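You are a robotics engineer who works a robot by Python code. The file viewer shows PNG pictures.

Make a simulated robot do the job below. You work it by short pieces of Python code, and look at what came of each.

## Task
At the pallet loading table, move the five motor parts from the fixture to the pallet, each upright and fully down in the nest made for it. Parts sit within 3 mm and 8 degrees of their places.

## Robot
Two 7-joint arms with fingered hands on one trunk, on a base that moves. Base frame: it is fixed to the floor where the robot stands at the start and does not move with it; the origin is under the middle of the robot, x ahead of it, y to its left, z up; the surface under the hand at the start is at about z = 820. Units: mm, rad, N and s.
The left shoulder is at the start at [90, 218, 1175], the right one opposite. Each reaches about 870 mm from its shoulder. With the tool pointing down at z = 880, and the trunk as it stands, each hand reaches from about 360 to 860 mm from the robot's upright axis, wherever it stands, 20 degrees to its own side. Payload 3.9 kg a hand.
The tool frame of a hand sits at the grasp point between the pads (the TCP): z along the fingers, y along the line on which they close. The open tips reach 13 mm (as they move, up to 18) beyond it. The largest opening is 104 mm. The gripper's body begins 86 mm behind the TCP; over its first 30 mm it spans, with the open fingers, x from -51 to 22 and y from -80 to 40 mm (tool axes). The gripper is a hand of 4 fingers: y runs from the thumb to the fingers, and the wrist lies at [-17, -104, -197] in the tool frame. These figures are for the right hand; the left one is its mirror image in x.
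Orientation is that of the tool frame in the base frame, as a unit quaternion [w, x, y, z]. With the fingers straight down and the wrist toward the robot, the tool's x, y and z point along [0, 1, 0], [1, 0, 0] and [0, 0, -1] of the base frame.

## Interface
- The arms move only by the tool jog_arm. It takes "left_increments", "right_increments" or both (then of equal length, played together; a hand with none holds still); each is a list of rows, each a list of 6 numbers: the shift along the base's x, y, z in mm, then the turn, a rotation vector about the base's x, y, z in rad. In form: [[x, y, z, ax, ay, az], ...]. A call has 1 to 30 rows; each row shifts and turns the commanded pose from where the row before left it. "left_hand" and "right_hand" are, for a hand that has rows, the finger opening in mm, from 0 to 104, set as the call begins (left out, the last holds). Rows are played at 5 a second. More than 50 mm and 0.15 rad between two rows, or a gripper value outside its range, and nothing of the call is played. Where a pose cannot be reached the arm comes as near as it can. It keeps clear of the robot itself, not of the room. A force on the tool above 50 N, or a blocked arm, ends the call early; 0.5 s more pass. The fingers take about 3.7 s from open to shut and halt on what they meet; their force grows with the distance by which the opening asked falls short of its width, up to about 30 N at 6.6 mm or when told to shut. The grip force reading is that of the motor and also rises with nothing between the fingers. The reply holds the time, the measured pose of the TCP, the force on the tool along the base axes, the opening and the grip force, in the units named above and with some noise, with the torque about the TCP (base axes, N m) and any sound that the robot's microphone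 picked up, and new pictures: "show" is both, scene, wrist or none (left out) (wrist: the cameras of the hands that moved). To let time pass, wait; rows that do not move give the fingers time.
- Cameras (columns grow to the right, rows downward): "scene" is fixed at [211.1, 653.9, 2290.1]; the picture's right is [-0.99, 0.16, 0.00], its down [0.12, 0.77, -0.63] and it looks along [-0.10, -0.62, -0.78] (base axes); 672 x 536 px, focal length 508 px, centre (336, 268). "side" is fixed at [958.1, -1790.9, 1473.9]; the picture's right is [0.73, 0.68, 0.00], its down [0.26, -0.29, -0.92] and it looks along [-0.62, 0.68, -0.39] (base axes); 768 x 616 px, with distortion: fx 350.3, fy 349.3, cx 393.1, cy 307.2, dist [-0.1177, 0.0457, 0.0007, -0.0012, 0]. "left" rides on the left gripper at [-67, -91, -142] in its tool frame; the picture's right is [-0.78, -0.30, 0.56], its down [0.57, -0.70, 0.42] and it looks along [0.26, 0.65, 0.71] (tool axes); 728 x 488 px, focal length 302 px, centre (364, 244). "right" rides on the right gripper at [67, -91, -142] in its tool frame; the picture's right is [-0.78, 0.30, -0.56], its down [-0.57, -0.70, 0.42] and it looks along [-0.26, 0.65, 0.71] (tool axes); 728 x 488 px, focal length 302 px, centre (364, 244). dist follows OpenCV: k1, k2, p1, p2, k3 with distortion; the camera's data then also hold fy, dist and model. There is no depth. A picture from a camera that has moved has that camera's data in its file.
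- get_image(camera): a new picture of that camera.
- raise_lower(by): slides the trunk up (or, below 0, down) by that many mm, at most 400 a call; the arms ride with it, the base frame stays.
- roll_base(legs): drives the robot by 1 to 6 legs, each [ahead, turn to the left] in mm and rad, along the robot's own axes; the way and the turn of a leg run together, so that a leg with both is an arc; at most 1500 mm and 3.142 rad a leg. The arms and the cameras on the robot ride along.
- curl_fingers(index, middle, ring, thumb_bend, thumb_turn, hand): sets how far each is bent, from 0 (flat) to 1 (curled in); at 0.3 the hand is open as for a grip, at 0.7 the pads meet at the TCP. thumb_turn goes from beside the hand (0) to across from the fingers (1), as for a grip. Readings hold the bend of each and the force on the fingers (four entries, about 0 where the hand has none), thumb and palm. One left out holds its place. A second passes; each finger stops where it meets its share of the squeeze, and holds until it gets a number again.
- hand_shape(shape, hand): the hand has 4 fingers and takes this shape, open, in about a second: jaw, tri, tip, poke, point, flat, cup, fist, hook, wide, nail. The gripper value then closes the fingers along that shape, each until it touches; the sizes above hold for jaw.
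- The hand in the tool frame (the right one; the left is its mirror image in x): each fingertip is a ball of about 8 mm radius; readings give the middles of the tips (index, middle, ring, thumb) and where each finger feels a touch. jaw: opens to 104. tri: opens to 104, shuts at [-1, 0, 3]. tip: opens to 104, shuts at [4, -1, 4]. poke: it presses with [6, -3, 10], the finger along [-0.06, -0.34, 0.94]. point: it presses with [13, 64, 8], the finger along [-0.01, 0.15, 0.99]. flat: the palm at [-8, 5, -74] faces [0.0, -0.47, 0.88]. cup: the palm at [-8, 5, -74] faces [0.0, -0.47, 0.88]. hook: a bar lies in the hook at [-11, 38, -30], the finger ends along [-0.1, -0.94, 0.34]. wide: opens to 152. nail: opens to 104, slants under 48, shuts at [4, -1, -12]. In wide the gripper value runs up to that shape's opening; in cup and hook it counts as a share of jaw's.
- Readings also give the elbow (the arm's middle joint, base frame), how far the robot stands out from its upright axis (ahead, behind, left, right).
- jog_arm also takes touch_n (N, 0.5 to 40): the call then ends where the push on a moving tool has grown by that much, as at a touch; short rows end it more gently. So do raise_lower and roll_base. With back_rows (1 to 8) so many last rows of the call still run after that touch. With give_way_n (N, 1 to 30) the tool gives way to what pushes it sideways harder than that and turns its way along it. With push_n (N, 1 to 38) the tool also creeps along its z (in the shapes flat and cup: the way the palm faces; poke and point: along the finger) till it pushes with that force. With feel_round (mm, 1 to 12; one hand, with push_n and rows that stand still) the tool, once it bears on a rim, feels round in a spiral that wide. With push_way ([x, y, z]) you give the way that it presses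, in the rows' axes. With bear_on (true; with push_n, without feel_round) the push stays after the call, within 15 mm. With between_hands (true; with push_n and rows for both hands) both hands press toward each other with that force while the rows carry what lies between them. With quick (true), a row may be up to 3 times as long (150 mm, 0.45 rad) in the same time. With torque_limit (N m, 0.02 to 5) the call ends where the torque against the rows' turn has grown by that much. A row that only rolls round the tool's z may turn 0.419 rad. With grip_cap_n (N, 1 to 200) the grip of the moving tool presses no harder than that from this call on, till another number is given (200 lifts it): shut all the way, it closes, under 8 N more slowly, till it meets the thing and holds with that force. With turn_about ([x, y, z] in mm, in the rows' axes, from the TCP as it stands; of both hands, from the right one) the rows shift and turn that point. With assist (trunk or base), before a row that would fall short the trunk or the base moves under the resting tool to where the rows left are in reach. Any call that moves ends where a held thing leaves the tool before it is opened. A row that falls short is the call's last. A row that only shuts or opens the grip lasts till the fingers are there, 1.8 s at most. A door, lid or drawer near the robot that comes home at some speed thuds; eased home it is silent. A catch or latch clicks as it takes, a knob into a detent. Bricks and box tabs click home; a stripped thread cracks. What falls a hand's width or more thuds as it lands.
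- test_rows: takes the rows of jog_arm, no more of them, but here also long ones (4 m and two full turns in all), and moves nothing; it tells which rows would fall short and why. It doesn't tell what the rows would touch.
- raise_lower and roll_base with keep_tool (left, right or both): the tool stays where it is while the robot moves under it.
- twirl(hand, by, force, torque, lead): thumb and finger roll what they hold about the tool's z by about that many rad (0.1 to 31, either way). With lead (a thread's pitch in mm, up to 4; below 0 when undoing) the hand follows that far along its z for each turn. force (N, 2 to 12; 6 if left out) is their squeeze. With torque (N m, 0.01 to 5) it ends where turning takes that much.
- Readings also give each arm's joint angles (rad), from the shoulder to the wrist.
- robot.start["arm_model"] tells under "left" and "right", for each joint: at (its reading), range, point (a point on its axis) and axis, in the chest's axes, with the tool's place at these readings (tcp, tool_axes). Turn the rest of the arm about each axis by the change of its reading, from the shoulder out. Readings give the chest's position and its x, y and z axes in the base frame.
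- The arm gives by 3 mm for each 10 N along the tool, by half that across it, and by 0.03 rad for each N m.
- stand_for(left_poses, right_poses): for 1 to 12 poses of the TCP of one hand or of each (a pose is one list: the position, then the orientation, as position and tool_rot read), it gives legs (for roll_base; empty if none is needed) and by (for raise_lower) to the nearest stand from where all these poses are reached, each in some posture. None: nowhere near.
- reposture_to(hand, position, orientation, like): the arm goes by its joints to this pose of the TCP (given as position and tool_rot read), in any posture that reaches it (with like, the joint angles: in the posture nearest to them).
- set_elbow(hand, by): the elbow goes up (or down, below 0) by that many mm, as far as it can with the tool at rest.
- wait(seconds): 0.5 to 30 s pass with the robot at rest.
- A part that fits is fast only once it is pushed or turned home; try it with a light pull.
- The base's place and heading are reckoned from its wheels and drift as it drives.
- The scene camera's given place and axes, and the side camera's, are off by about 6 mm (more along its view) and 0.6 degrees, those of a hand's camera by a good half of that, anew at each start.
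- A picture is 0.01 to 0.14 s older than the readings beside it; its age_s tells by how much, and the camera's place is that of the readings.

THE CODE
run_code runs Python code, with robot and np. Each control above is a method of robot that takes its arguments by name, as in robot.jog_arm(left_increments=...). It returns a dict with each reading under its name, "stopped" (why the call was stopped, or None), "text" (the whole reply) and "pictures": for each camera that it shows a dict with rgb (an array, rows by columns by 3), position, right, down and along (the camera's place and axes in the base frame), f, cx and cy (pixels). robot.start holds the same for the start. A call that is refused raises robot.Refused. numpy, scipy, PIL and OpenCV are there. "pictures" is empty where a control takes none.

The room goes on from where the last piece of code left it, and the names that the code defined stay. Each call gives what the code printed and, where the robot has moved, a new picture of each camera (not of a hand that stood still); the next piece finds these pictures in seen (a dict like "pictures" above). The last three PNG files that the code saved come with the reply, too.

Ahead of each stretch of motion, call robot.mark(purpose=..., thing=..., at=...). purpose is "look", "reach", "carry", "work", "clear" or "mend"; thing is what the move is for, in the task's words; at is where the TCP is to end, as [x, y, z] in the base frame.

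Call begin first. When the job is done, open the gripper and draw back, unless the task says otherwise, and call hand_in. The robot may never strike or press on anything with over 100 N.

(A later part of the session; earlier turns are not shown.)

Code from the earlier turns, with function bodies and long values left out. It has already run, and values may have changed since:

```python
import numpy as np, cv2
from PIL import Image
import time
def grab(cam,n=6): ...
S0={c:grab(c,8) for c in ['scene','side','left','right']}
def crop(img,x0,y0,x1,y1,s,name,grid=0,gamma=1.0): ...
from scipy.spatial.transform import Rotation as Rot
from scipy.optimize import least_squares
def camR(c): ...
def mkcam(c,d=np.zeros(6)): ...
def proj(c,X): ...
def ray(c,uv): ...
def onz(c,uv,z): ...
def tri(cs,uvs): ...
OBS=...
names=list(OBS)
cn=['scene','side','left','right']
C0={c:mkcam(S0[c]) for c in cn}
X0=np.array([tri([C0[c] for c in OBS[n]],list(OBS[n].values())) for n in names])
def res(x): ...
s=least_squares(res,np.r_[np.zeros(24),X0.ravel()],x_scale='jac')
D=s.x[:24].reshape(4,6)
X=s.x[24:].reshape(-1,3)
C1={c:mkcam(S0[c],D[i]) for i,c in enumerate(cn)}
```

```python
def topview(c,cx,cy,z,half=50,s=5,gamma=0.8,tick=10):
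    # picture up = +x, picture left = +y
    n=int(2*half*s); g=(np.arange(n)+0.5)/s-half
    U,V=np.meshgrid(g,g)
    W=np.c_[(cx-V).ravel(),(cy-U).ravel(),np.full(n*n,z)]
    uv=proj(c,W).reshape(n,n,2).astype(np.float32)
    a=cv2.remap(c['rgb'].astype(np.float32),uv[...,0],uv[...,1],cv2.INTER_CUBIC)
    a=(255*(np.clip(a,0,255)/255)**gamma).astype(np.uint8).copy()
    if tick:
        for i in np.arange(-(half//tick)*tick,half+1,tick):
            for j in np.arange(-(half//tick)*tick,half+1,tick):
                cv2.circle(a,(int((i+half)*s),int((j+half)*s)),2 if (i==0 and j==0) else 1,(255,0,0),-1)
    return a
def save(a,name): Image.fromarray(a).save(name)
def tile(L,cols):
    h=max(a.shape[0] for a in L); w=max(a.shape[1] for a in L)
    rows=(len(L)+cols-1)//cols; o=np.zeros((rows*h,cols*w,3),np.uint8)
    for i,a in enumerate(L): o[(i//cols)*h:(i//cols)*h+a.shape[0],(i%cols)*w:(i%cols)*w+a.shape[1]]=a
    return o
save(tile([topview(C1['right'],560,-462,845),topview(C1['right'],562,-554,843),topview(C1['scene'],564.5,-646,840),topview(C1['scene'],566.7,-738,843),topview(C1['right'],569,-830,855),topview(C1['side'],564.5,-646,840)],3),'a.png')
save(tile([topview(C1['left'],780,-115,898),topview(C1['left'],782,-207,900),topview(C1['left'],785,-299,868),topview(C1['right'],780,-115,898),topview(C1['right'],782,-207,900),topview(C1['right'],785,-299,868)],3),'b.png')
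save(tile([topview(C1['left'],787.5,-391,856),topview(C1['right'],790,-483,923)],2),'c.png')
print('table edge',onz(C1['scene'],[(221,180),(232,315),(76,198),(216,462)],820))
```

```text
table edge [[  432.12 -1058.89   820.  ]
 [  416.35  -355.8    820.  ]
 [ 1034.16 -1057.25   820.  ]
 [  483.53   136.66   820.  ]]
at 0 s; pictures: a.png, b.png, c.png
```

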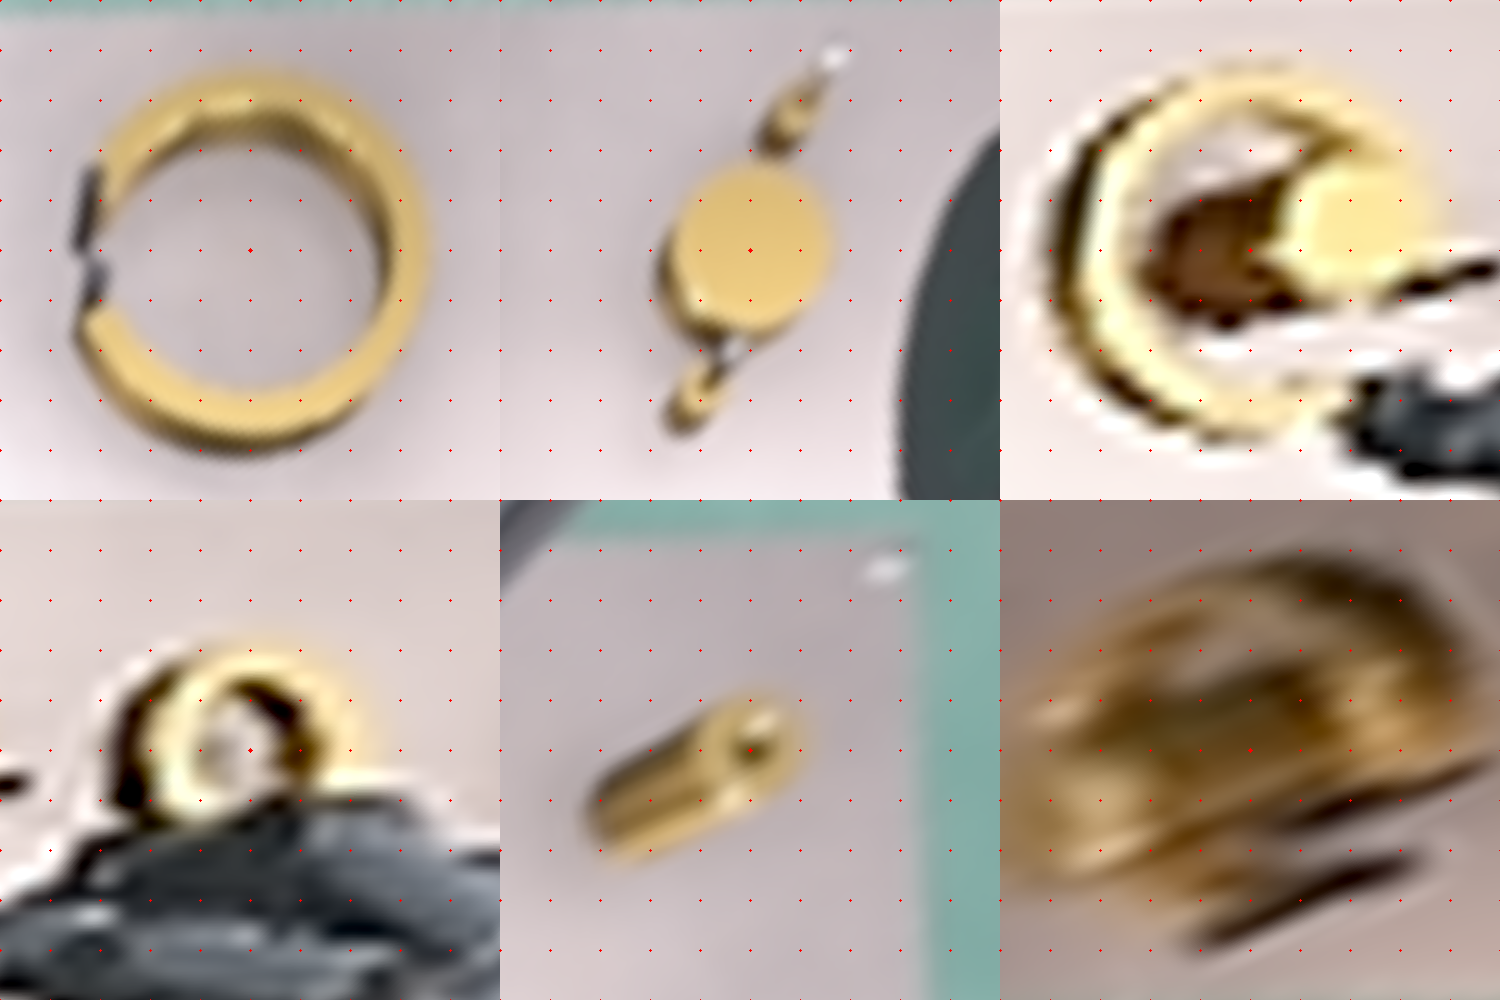

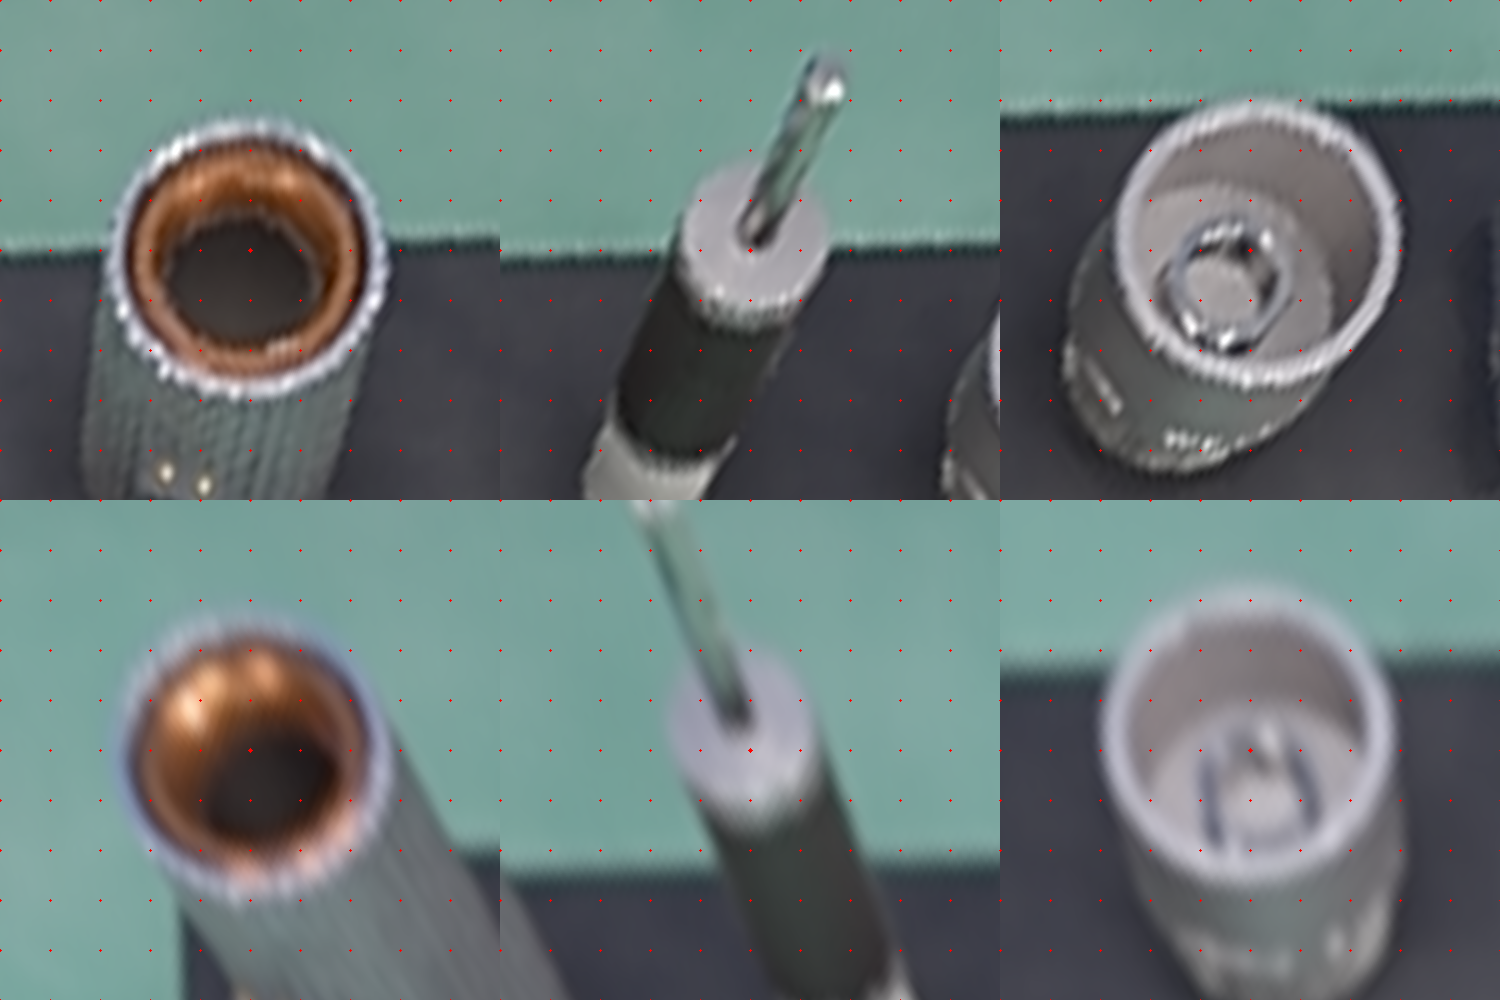

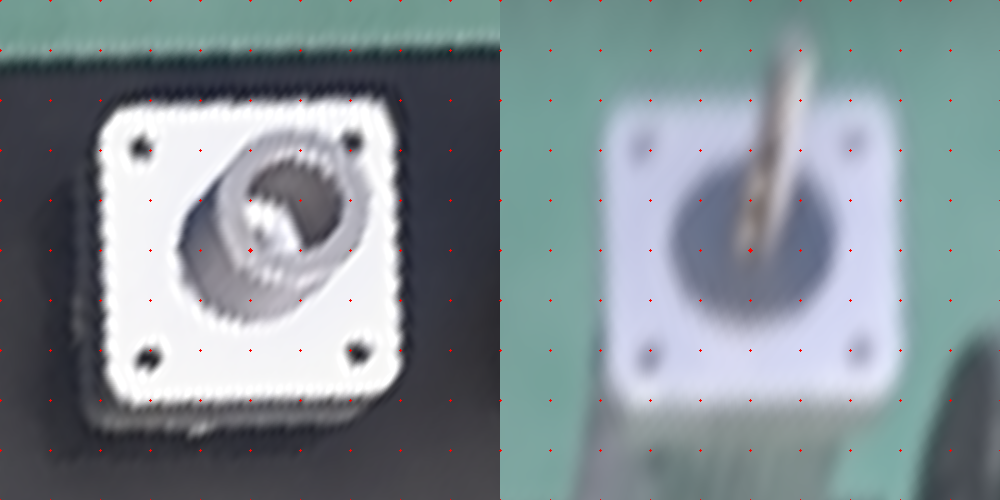

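```python
R_DOWN=np.array([[0,1,0],[1,0,0],[0,0,-1]],float).T
def Ryaw(deg): return Rot.from_euler('z',deg,degrees=True).as_matrix()@R_DOWN
def quat(R):
    q=Rot.from_matrix(R).as_quat(); return [float(q[3]),float(q[0]),float(q[1]),float(q[2])]
def q2R(q): return Rot.from_quat([q[1],q[2],q[3],q[0]]).as_matrix()
AM=robot.start['arm_model']
def fk(q,hand='right',full=False):
    m=AM[hand]; R=np.eye(3); t=np.zeros(3); pts=[];axs=[]
    for i in range(7):
        p=np.array(m['point'][i]); a=np.array(m['axis'][i]); a=a/np.linalg.norm(a)
        pts.append(R@p+t); axs.append(R@a)
        Ri=cv2.Rodrigues(a*(q[i]-m['at'][i]))[0]
        t=R@(p-Ri@p)+t; R=R@Ri
    P_=R@np.array(m['tcp'])+t; RR=R@np.array(m['tool_axes']).T
    return (P_,RR,np.array(pts),np.array(axs)) if full else (P_,RR)
poses=[(790,-483,915,91),(560,-462,908,0),(787,-391,856,1.5),(562,-554,849,28),(785,-299,863,10),(567,-738,856,0),(782,-207,890,10),(569,-830,888,0),(778,-115,885,40),(564,-646,878,107)]
r=robot.stand_for(right_poses=[list(p[:3])+quat(Ryaw(p[3])) for p in poses]); print(r['text'])
r=robot.test_rows(right_increments=[[200,250,-100,0,0,1.57],[0,0,-90,0,0,0]]); print(r)
```

```text
legs: [[0.0, -0.785], [318.2, 0.0], [0.0, 0.785]]
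by: 100.0
{'stopped': None, 'text': 'every row is in reach\nright fingertips at the last pose, as now bent (base frame): [[599.0, -139.0, 910.0], [622.0, -138.0, 909.0], [646.0, -139.0, 913.0], [611.0, -258.0, 912.0]]', 'every row is in reach': '', 'right fingertips at the last pose, as now bent (base frame)': [[599.0, -139.0, 910.0], [622.0, -138.0, 909.0], [646.0, -139.0, 913.0], [611.0, -258.0, 912.0]], 'pictures': {}}
at 0 s; pictures: scene, side
```

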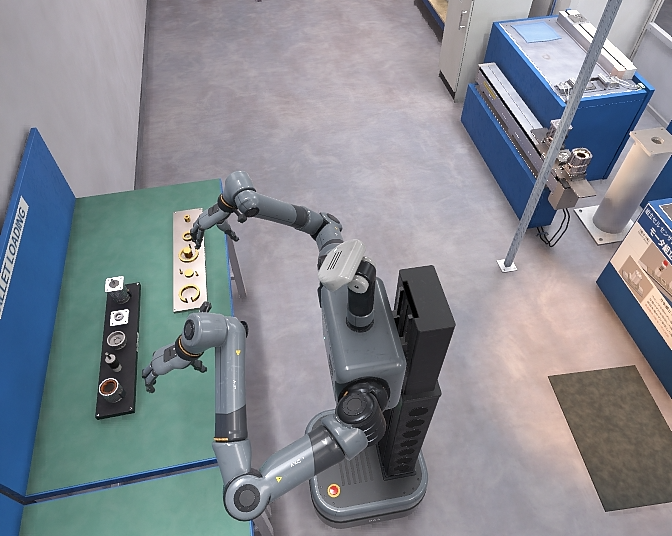

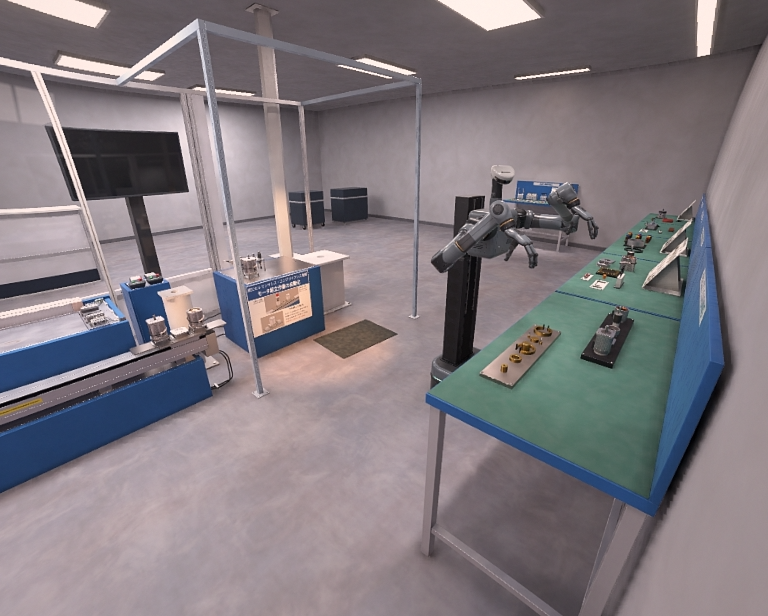

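```python
RG=np.array(AM['right']['range']); mid=RG.mean(1); hw=(RG[:,1]-RG[:,0])/2
def ik(Pt,Rt,q0,hand='right',it=60):
    q=np.array(q0,float)
    for k in range(it):
        P_,R_,pts,axs=fk(q,hand,True)
        e=np.r_[(Pt-P_)/300,cv2.Rodrigues(Rt@R_.T)[0].ravel()]
        J=np.r_[np.cross(axs,P_-pts).T/300,axs.T]
        Jp=J.T@np.linalg.inv(J@J.T+1e-3*np.eye(6))
        g=np.exp(-(q-RG[:,0])/0.25)-np.exp(-(RG[:,1]-q)/0.25)
        dq=Jp@e+((np.eye(7)-Jp@J)@g*0.3 if k<it-6 else 0)
        m=np.abs(dq).max()
        if m>0.3: dq*=0.3/m
        q=np.clip(q+dq,RG[:,0],RG[:,1])
    P_,R_=fk(q,hand); err=np.linalg.norm(Pt-P_)+300*np.linalg.norm(cv2.Rodrigues(Rt@R_.T)[0])
    return q,err,np.minimum(q-RG[:,0],RG[:,1]-q).min()
def tochest(p,yaw,st):
    x,y,h,z=st; Rz=Rot.from_euler('z',-h,degrees=True).as_matrix()
    return Rz@(np.array(p,float)-[x,y,z]),Ryaw(yaw-h)
q0=AM['right']['at']
def evalst(st,poses,verbose=False):
    out=[]
    for p in poses:
        ms=[]
        for dz in (0,70):
            Pt,Rt=tochest(np.array(p[:3])+[0,0,dz],p[3],st)
            q,e,m=ik(Pt,Rt,q0,it=40); ms.append(m if e<2 else -e/300)
            if verbose and dz==0: print(p,q,round(e,1))
        out.append(min(ms))
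    return np.array(out)
t=time.time()
for st in [(225,-225,0,1259),(225,-225,0,1159),(200,-300,0,1259),(200,-350,0,1259),(200,-400,0,1259),(150,-400,0,1259),(200,-200,-30,1259),(200,-200,-45,1259),(220,-150,-45,1259),(200,-400,0,1159),(200,-400,0,1359),(200,-450,15,1259)]:
    print(st,evalst(st,poses))
print(time.time()-t)
```

```text
(225, -225, 0, 1259) [ 0.6  -0.68  0.48 -0.02  0.52  0.3   0.6   0.57  0.78  0.52]
(225, -225, 0, 1159) [ 0.52 -1.92  0.33 -0.39  0.38  0.19  0.48  0.5   0.67  0.35]
(200, -300, 0, 1259) [ 0.65 -0.28  0.62 -0.11  0.71  0.16  0.68  0.36  0.58  0.45]
(200, -350, 0, 1259) [ 0.69 -0.09  0.67 -0.18  0.71  0.06  0.61  0.22  0.43  0.34]
(200, -400, 0, 1259) [ 0.73  0.05  0.65 -0.15  0.68 -0.02  0.46  0.09  0.22  0.26]
(150, -400, 0, 1259) [ 0.7   0.07  0.74  0.06  0.62  0.11  0.37  0.21 -0.14  0.43]
(200, -200, -30, 1259) [-0.13  0.11  0.65  0.37  0.52  0.66  0.35  0.93  0.12  0.41]
(200, -200, -45, 1259) [-0.37  0.3   0.27  0.58  0.13  0.88 -0.2   0.98 -1.11  0.35]
(220, -150, -45, 1259) [-0.35  0.27  0.42  0.61  0.31  0.99  0.17  0.92 -0.3   0.27]
(200, -400, 0, 1159) [ 0.65 -0.69  0.57 -0.67  0.63 -0.47  0.58  0.    0.37  0.21]
(200, -400, 0, 1359) [ 0.81  0.22  0.7   0.21  0.53  0.25  0.29  0.29 -0.24  0.42]
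(200, -450, 15, 1259) [ 0.69  0.04  0.54 -0.4   0.61 -0.43  0.63 -0.2   0.47  0.08]
2.1442651748657227
at 0 s; pictures: none, as the robot has not moved
```

```python
import itertools
poses=[(790,-483,915,91),(560,-462,908,1),(787,-391,856,1.5),(562,-554,849,28),(785,-299,863,10),(567,-738,856,-10),(782,-207,890,10),(569,-830,888,-20),(778,-115,885,40),(564,-646,878,107)]
t=time.time(); RES=[]
for st in itertools.product([100,150,200],[-200,-275,-350],[0,-15,-30],[1259,1330,1400]):
    m=evalst(st,poses); RES.append((m.min(),st,m))
RES.sort(key=lambda a:-a[0])
for a in RES[:14]: print(round(a[0],2),a[1],a[2])
evalst(RES[0][1],poses,True)
print(time.time()-t)
```

```text
0.18 (200, -275, 0, 1400) [0.72 0.18 0.83 0.34 0.73 0.52 0.59 0.63 0.41 0.61]
0.16 (200, -200, 0, 1400) [0.64 0.16 0.9  0.43 0.84 0.68 0.75 0.79 0.62 0.54]
0.12 (200, -275, -15, 1330) [0.66 0.12 0.72 0.27 0.58 0.44 0.39 0.56 0.13 0.54]
0.09 (200, -200, -15, 1330) [0.45 0.09 0.83 0.35 0.72 0.6  0.58 0.78 0.41 0.47]
0.09 (150, -275, 0, 1330) [0.64 0.09 0.9  0.26 0.79 0.45 0.64 0.58 0.45 0.56]
0.08 (150, -200, 0, 1330) [0.55 0.08 0.9  0.36 0.91 0.62 0.81 0.81 0.67 0.48]
0.07 (200, -350, 0, 1330) [0.75 0.07 0.79 0.11 0.7  0.22 0.51 0.29 0.29 0.44]
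0.01 (150, -350, 0, 1259) [0.66 0.01 0.76 0.06 0.74 0.17 0.54 0.28 0.29 0.51]
-0.01 (100, -275, 0, 1259) [-0.01  0.06  0.88  0.24  0.82  0.43  0.66  0.59  0.43  0.48]
-0.03 (200, -275, 0, 1330) [ 0.68 -0.03  0.75  0.15  0.83  0.34  0.7   0.47  0.55  0.6 ]
-0.04 (150, -275, 0, 1400) [-0.04  0.27  0.77  0.45  0.66  0.63  0.51  0.73 -0.02  0.58]
-0.05 (200, -275, -15, 1259) [ 0.61 -0.05  0.81  0.11  0.68  0.29  0.49  0.44  0.29  0.5 ]
-0.07 (100, -200, 0, 1259) [-0.07  0.07  0.92  0.35  0.93  0.61  0.83  0.83  0.67  0.4 ]
-0.08 (200, -350, 0, 1400) [ 0.8   0.25  0.72  0.32  0.58  0.42  0.38  0.46 -0.08  0.59]
(790, -483, 915, 91) [ 0.68  0.61 -0.68  1.03  1.56 -1.23 -1.44] 0.0
(560, -462, 908, 1) [-0.48  0.56 -0.61  2.11 -0.3  -0.89  0.82] 0.0
(787, -391, 856, 1.5) [ 0.38  0.42 -0.91  1.3   0.   -0.82  1.05] 0.0
(562, -554, 849, 28) [-0.49  0.58 -0.29  1.95  0.58 -0.67 -0.29] 0.0
(785, -299, 863, 10) [ 0.51  0.33 -1.07  1.22  0.05 -0.82  1.07] 0.0
(567, -738, 856, -10) [-0.5   0.45  0.07  1.77  0.44 -0.67  0.07] 0.0
(782, -207, 890, 10) [ 0.7   0.19 -1.26  1.14  0.11 -0.92  1.25] 0.0
(569, -830, 888, -20) [-0.42  0.49  0.27  1.69  0.54 -0.76  0.06] 0.0
(778, -115, 885, 40) [ 0.88  0.01 -1.39  0.86  0.51 -0.58  0.72] 0.0
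(564, -646, 878, 107) [-0.01  0.98 -0.36  1.57  1.61 -1.38 -1.83] 0.0
13.203200578689575
at 0 s; pictures: none, as the robot has not moved
```

```python
parts={'motor':((790,-483,915),(560,-462,908),[(1.5,-88),(91.5,2)]),
'flange':((787,-391,856),(562,-554,849),[(1.5,28),(1.5,-62)]),
'cap':((785,-299,863),(567,-738,856),[(0,0),(0,-30)]),
'rotor':((782,-207,890),(569,-830,888),[(0,0),(0,-30)]),
'stator':((778,-115,885),(564,-646,878),[(30,97),(-55,12)])}
t=time.time(); RES=[]
for st in itertools.product([100,150,200],[-100,-150,-200,-275],[0,-15,-30],[1259,1330,1400]):
    o=[];ch=[]
    for n,(a,b,ops) in parts.items():
        ms=[evalst(st,[a+(y0,),b+(y1,)]).min() for y0,y1 in ops]
        o.append(max(ms)); ch.append(np.round(ms,2).tolist())
    RES.append((min(o),st,ch))
RES.sort(key=lambda a:-a[0])
for a in RES[:24]: print(round(a[0],2),a[1],a[2])
print(time.time()-t)
```

```text
0.21 (200, -100, 0, 1400) [[0.21, -0.07], [0.63, 0.57], [0.86, 0.82], [0.5, 0.84], [0.45, 0.3]]
0.21 (200, -150, 0, 1400) [[0.21, 0.18], [0.52, 0.52], [0.77, 0.74], [0.8, 0.8], [0.52, 0.29]]
0.2 (100, -150, -15, 1259) [[0.2, -0.33], [0.59, 0.36], [0.68, 0.68], [0.54, 0.54], [0.34, -0.55]]
0.2 (200, -200, 0, 1400) [[0.2, 0.16], [0.43, 0.5], [0.7, 0.66], [0.72, 0.72], [0.58, -0.05]]
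0.18 (100, -100, 0, 1259) [[0.18, -0.19], [0.57, 0.43], [0.89, 0.86], [0.8, 0.8], [0.31, 0.36]]
0.18 (200, -275, 0, 1400) [[0.15, 0.18], [0.34, 0.5], [0.54, 0.52], [0.55, 0.55], [0.39, -0.72]]
0.17 (200, -150, -30, 1259) [[0.17, -0.19], [0.46, 0.33], [0.59, 0.59], [0.44, 0.44], [0.28, -1.1]]
0.16 (150, -100, -15, 1259) [[0.16, -0.21], [0.55, 0.42], [0.87, 0.83], [0.77, 0.77], [0.32, 0.19]]
0.16 (150, -150, -15, 1259) [[0.16, -0.15], [0.44, 0.33], [0.79, 0.68], [0.67, 0.67], [0.4, -0.07]]
0.16 (200, -100, -30, 1259) [[0.16, -0.27], [0.58, 0.42], [0.67, 0.67], [0.55, 0.55], [0.32, -0.35]]
0.16 (100, -150, 0, 1259) [[0.16, -0.12], [0.45, 0.36], [0.82, 0.71], [0.78, 0.78], [0.39, 0.27]]
0.15 (200, -200, -15, 1400) [[0.15, -0.12], [0.53, 0.56], [0.57, 0.57], [0.43, 0.43], [0.24, -1.18]]
0.14 (200, -150, -15, 1400) [[0.14, -0.17], [0.61, 0.64], [0.66, 0.66], [0.55, 0.55], [0.4, -0.66]]
0.13 (100, -200, 0, 1259) [[0.13, -0.08], [0.35, 0.27], [0.66, 0.57], [0.77, 0.77], [0.46, -0.1]]
0.13 (200, -100, -15, 1400) [[0.13, -0.23], [0.73, 0.68], [0.73, 0.73], [-0.04, 0.65], [0.32, -0.44]]
0.13 (150, -100, 0, 1330) [[0.13, -0.12], [0.57, 0.48], [0.88, 0.87], [0.77, 0.83], [0.39, 0.31]]
0.13 (150, -100, 0, 1400) [[0.13, -0.22], [0.74, 0.68], [0.88, 0.88], [-0.09, 0.83], [-0.02, 0.31]]
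0.12 (100, -100, 0, 1330) [[0.12, -0.29], [0.7, 0.56], [0.94, 0.94], [-0.01, 0.88], [-0.01, 0.29]]
0.12 (200, -275, -15, 1330) [[-0.08, 0.12], [0.27, 0.28], [0.46, 0.43], [0.35, 0.35], [0.12, -1.27]]
0.11 (200, -200, -30, 1259) [[0.11, -0.13], [0.37, 0.22], [0.49, 0.49], [0.31, 0.31], [0.12, -2.9]]
0.1 (150, -100, -15, 1330) [[0.1, -0.29], [0.68, 0.54], [0.76, 0.76], [0.53, 0.67], [0.34, -0.11]]
0.1 (150, -150, 0, 1400) [[0.1, -0.15], [0.62, 0.63], [0.82, 0.82], [0.75, 0.75], [0.49, -0.07]]
0.1 (150, -150, 0, 1330) [[0.1, -0.04], [0.45, 0.42], [0.82, 0.71], [0.8, 0.8], [0.47, 0.33]]
0.1 (150, -200, -15, 1259) [[0.1, -0.11], [0.34, 0.23], [0.63, 0.55], [0.55, 0.55], [0.39, -0.83]]
34.02251863479614
at 0 s; pictures: none, as the robot has not moved
```

```python
def evalst2(st,poses):
    out=[]
    for p in poses:
        ms=[]
        for dz in (0,45):
            Pt,Rt=tochest(np.array(p[:3])+[0,0,dz],p[3],st)
            q,e,m=ik(Pt,Rt,q0,it=40); m=min(m,q[3]-0.45); ms.append(m if e<2 else -e/300)
        out.append(min(ms))
    return np.array(out)
poses=[(790,-483,917,91),(560,-462,908,1),(787,-391,856,1.5),(562,-554,849,28),(785,-299,863,0),(567,-738,856,0),(782,-207,890,0),(569,-830,888,0),(778,-115,885,30),(564,-646,878,97)]
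RES=[]
for st in itertools.product([160,190,220],[-200,-240,-280,-320],[5,0,-7,-15],[1340,1370,1400,1430]):
    m=evalst2(st,poses); RES.append((m.min(),st,m))
RES.sort(key=lambda a:-a[0])
for a in RES[:12]: print(round(a[0],2),a[1],a[2])
def virt_test(st,wps):
    p0=np.array(robot.start['right_position']); R0=q2R(robot.start['right_tool_rot']); rows=[]
    for w in wps:
        Pt,Rt=tochest(w[:3],w[3],st); Pt=Pt+[0,0,1159.3]
        rows.append([float(v) for v in np.r_[Pt-p0,Rot.from_matrix(Rt@R0.T).as_rotvec()]]); p0,R0=Pt,Rt
    return robot.test_rows(right_increments=rows)['text']
wps=[]
for p in poses:
    up=(p[0],p[1],p[2]+45,p[3]); wps+=[up,p,up]
for st in [RES[0][1],(190,-280,0,1370)]:
    print(st,virt_test(st,wps[:18])); print(virt_test(st,wps[12:]))
```

```text
0.33 (190, -240, 5, 1430) [0.42 0.33 0.79 0.53 0.72 0.64 0.66 0.76 0.46 0.64]
0.31 (220, -240, 0, 1430) [0.54 0.31 0.82 0.51 0.72 0.64 0.61 0.76 0.47 0.65]
0.31 (220, -280, 0, 1430) [0.61 0.33 0.78 0.48 0.65 0.59 0.51 0.69 0.31 0.69]
0.31 (220, -200, 0, 1430) [0.44 0.31 0.85 0.56 0.77 0.7  0.68 0.82 0.57 0.6 ]
0.3 (220, -280, 5, 1430) [0.72 0.3  0.82 0.45 0.72 0.53 0.6  0.64 0.45 0.69]
0.29 (220, -240, 5, 1430) [0.66 0.29 0.85 0.48 0.78 0.58 0.68 0.7  0.57 0.65]
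0.28 (220, -200, 5, 1430) [0.57 0.28 0.88 0.5  0.82 0.64 0.75 0.77 0.66 0.6 ]
0.28 (220, -240, -7, 1430) [0.28 0.35 0.71 0.55 0.62 0.76 0.48 0.87 0.29 0.64]
0.28 (190, -200, 5, 1430) [0.28 0.33 0.81 0.58 0.78 0.7  0.73 0.76 0.6  0.59]
0.28 (190, -280, 5, 1430) [0.5  0.34 0.75 0.5  0.65 0.6  0.56 0.7  0.28 0.68]
0.28 (190, -280, 0, 1400) [0.51 0.28 0.8  0.43 0.68 0.62 0.53 0.74 0.3  0.66]
0.27 (160, -240, 5, 1400) [0.27 0.28 0.8  0.5  0.73 0.69 0.67 0.79 0.46 0.62]
(190, -240, 5, 1430) every row is in reach
right fingertips at the last pose, as now bent (base frame): [[393.0, -522.0, 628.0], [392.0, -545.0, 627.0], [388.0, -569.0, 631.0], [273.0, -524.0, 630.0]]
Traceback (most recent call last):
  File "code11", line 27, in <module>
    print(st,virt_test(st,wps[:18])); print(virt_test(st,wps[12:]))
                                            ~~~~~~~~~^^^^^^^^^^^^^
  File "code11", line 22, in virt_test
    return robot.test_rows(right_increments=rows)['text']
           ~~~~~~~~~~~~~~~^^^^^^^^^^^^^^^^^^^^^^^
Refused: row 16 goes too far
at 0 s; pictures: scene, side
```

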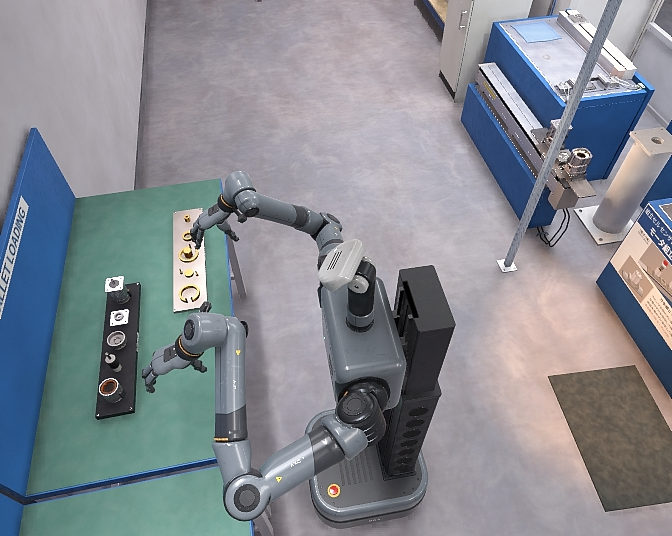

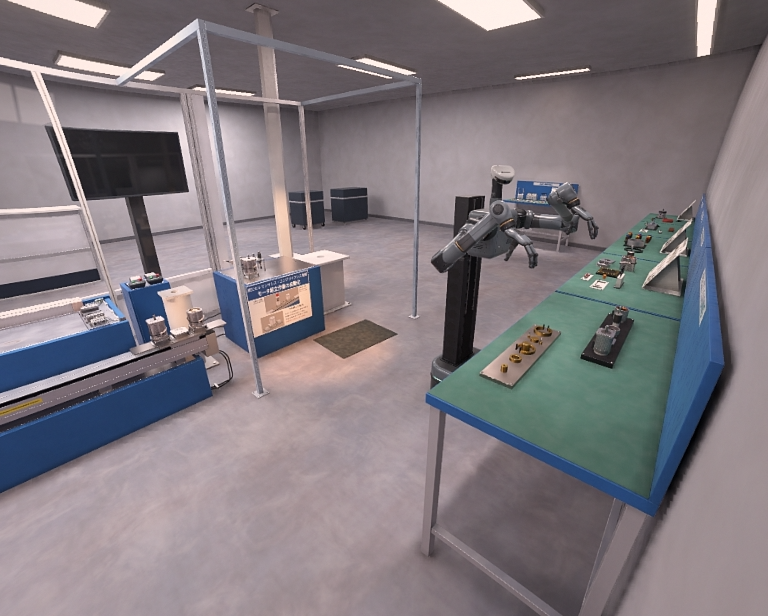

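```python
for st in [(205,-250,0,1410),(205,-250,0,1370)]:
    print(st)
    for a,b in [(0,18),(12,24),(21,30)]: print(virt_test(st,wps[a:b]).split('\nright fingertips')[0])
    print(virt_test(st,wps[:5]+[(560,-462,980,1)]).split('\nright fingertips')[0])
evalst((205,-250,0,1410),poses,True)
# base outline and table
print(onz(C1['scene'],[(310,430),(312,500),(340,525),(425,500),(425,470),(320,412)],150))
print(onz(C1['side'],[(428,553)],0), onz(C1['side'],[(427,394),(650,501)],820), onz(C1['left'],[(484,481),(727,369),(356,225)],820))
```

```text
(205, -250, 0, 1410)
every row is in reach
every row is in reach
every row is in reach
every row is in reach
(205, -250, 0, 1370)
every row is in reach
every row is in reach
every row is in reach
every row is in reach
(790, -483, 917, 91) [ 0.67  0.62 -0.65  0.99  1.56 -1.25 -1.5 ] 0.0
(560, -462, 908, 1) [-0.54  0.55 -0.54  2.09 -0.26 -0.82  0.75] 0.0
(787, -391, 856, 1.5) [ 0.33  0.44 -0.85  1.3  -0.   -0.78  1.  ] 0.0
(562, -554, 849, 28) [-0.5   0.57 -0.22  1.9   0.69 -0.66 -0.42] 0.0
(785, -299, 863, 0) [ 0.47  0.33 -1.05  1.22 -0.05 -0.89  1.24] 0.0
(567, -738, 856, 0) [-0.46  0.51  0.15  1.69  0.78 -0.69 -0.33] 0.0
(782, -207, 890, 0) [ 0.65  0.2  -1.24  1.15  0.04 -1.01  1.4 ] 0.0
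(569, -830, 888, 0) [-0.36  0.58  0.36  1.52  1.02 -0.84 -0.59] 0.0
(778, -115, 885, 30) [ 0.8   0.06 -1.36  0.93  0.3  -0.67  0.96] 0.0
(564, -646, 878, 97) [-0.09  0.94 -0.24  1.52  1.59 -1.35 -1.79] 0.0
[[ 205.47 -164.49  150.  ]
 [ 236.82  115.79  150.  ]
 [ 143.59  223.32  150.  ]
 [-202.17  192.65  150.  ]
 [-233.97   81.85  150.  ]
 [ 150.99 -236.58  150.  ]]
[[  477.67 -1053.35     0.  ]] [[  447.33 -1083.94   820.  ]
 [ 1038.49 -1064.52   820.  ]] [[ 404.06  118.67  820.  ]
 [ 412.42 -170.81  820.  ]
 [ 915.34  142.65  820.  ]]
at 0 s; pictures: scene, side
```

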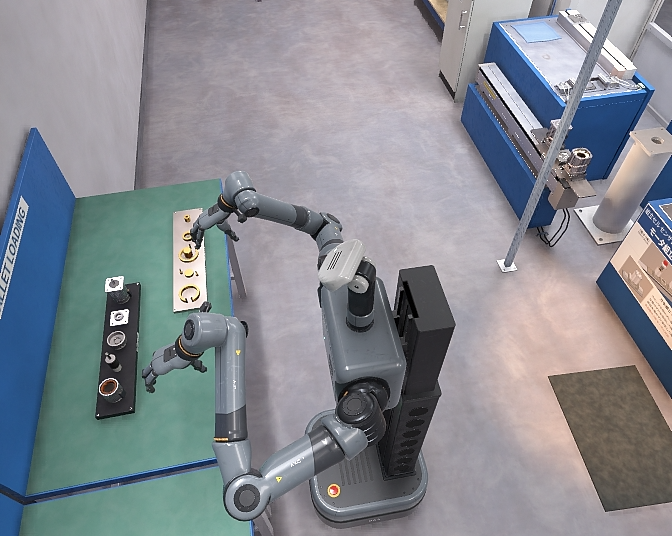

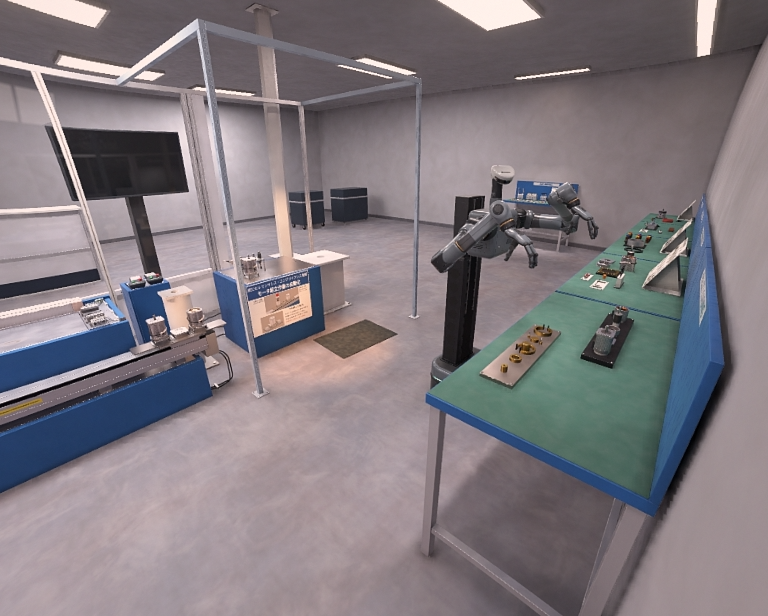

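```python
def brief(r,h='right'):
    print('t',r.get('clock'),'stopped',r['stopped'])
    for k in ['position','tool_rot','contact_force','wrist_torque','grip_width','grasp_force','bend','finger forces','fingertips','joint angles']:
        print(' ',k,r.get(h+'_'+k))
    known=set(robot.start.keys())
    for k in r:
        if k not in known: print('  *',k,r[k])
    print('  base',r.get('robot x, y, heading'),'chest',r.get('chest position'))
robot.mark(purpose='reach',thing='motor on the fixture (stand for fixture and pallet)',at=[600,-698,1103])
a=np.arctan2(250,190)
r=robot.roll_base(legs=[[0,-a],[float(np.hypot(190,250)),0],[0,a]])
print(r['text'])
```

```text
clock: 7.0
left_position: [687.9, -217.1, 1163.5]
left_tool_rot: [0.001, 0.704, 0.71, 0.0]
left_contact_force: [1.6, 0.3, 0.1]
left_wrist_torque: [0.02, -0.03, 0.0]
left_grip_width: 103.6
left_grasp_force: 0.1
left_shape: jaw
left_bend: [0.3, 0.3, 0.3, 0.3, 0.98]
left_finger forces: [0.1, 0.0, 0.0, 0.0, 0.0, 0.1]
left_fingertips: [[-12.3, 58.3, 3.3], [11.4, 59.9, 3.6], [35.0, 60.2, -0.4], [0.3, -59.4, 1.0]]
left_joint angles: [1.323, 0.73, -0.688, 2.143, 1.061, -2.011, 1.358]
left_elbow: [539.1, 88.6, 1159.9]
right_position: [597.4, -690.4, 1102.7]
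right_tool_rot: [0.0, 0.704, 0.71, 0.001]
right_contact_force: [0.6, 0.2, -0.1]
right_wrist_torque: [0.0, 0.0, 0.0]
right_grip_width: 103.7
right_grasp_force: 0.0
right_shape: jaw
right_bend: [0.3, 0.3, 0.3, 0.3, 0.98]
right_finger forces: [0.1, 0.0, 0.0, 0.0, 0.0, 0.1]
right_fingertips: [[11.9, 59.0, 3.3], [-10.8, 60.0, 4.7], [-35.1, 60.1, -0.1], [-0.3, -60.2, 1.6]]
right_joint angles: [-0.138, 1.1, 0.801, 2.299, 1.325, -1.754, 0.337]
right_elbow: [249.4, -735.5, 1045.5]
trunk travel left (down, up): [-613.0, 327.0]
robot x, y, heading: [187.6, -244.2, 0.01]
stands out: [582.0, 238.0, 402.0, 562.0]
chest position: [184.0, -245.5, 1160.0]
chest axes: [[1.0, 0.0083, 0.0], [-0.0083, 1.0, 0.0006], [0.0001, -0.0006, 1.0]]
at 7 s; pictures: scene, right, left, side
```

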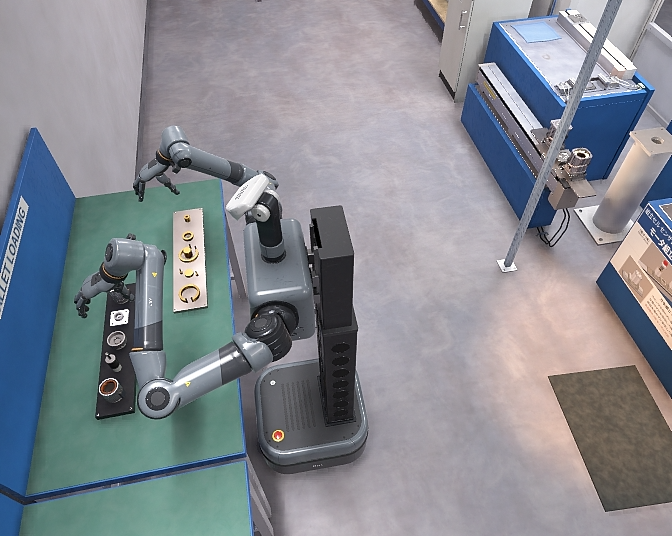

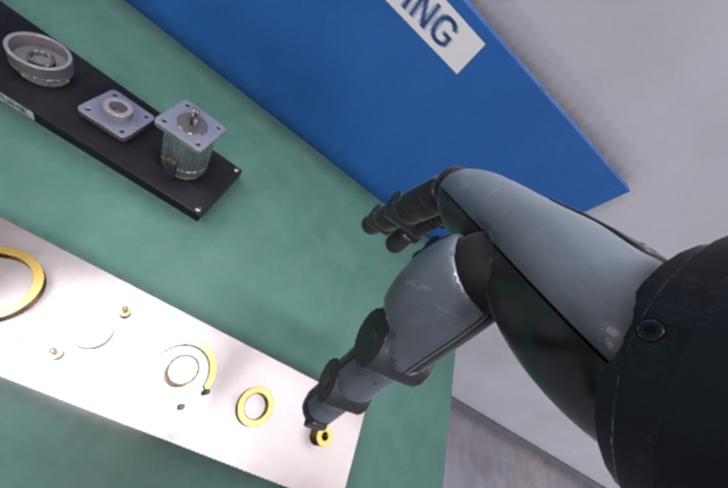

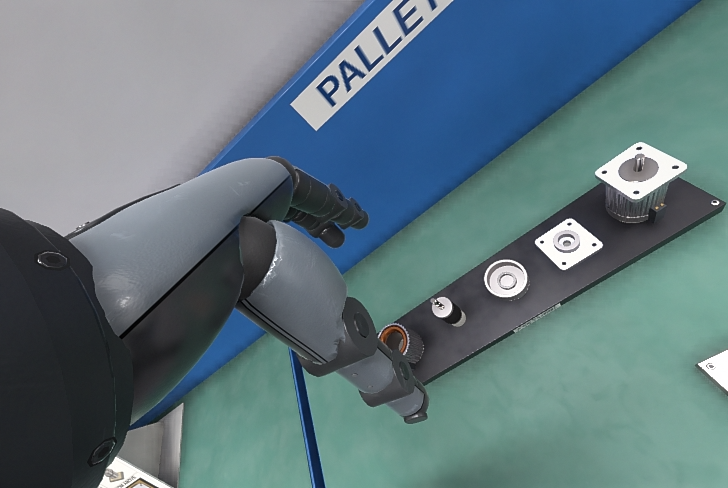

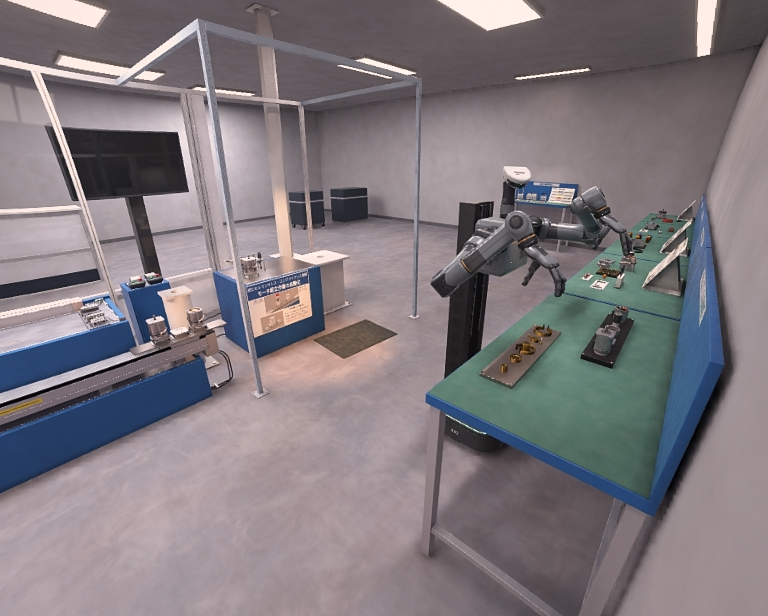

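```python
V={}
def snap(name,r,cam='right',n=4):
    d=grab(cam,n); 
    if cam in('left','right'):
        d['tp']=np.array(r[cam+'_position']); d['tR']=q2R(r[cam+'_tool_rot']); d['tips']=np.array(r[cam+'_fingertips']); d['q']=r[cam+'_joint angles']
    d['cam']=cam; V[name]=d; return d
last=r
g=robot.get_image(camera='right'); print(g.keys(), g['text'])
snap('r1',r,'right',8); snap('l1',r,'left',6); snap('s1',r,'scene',3)
for k in ['r1','l1']:
    d=V[k]; print(d['tR'].T@(d['position']-d['tp'])); print(np.round(d['tR'].T@camR(d),4).T.tolist())
for k in ['right','left']:
    d=S0[k]; d['tp']=np.array(robot.start[k+'_position']); d['tR']=q2R(robot.start[k+'_tool_rot']); d['cam']=k; V[k[0]+'0']=d
    print(d['tR'].T@(d['position']-d['tp'])); print(np.round(d['tR'].T@camR(d),4).T.tolist())
dk=min(V['r1']['ims'],key=lambda a:a.mean())
crop(dk,0,230,350,470,4,'a.png',20,2.0)
crop(V['r1']['rgb'],0,20,250,230,6,'b.png',20,0.8)
crop(V['l1']['rgb'],475,130,728,310,6,'c.png',20,0.8)
```

```text
dict_keys(['stopped', 'text', 'taken', 'pictures']) taken
[  66.58  -91.34 -141.84]
[[-0.7745, 0.2969, -0.5585], [-0.5734, -0.7023, 0.4218], [-0.267, 0.647, 0.7142]]
[ -65.73  -90.96 -143.54]
[[-0.7746, -0.2976, 0.5581], [0.574, -0.7013, 0.4228], [0.2656, 0.6478, 0.714]]
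[  66.9   -89.1  -141.92]
[[-0.7762, 0.2991, -0.5551], [-0.5733, -0.7013, 0.4237], [-0.2625, 0.6471, 0.7158]]
[ -65.7   -91.3  -143.78]
[[-0.7746, -0.2965, 0.5586], [0.5739, -0.7006, 0.424], [0.2656, 0.649, 0.7129]]
at 7 s; pictures: a.png, b.png, c.png
```

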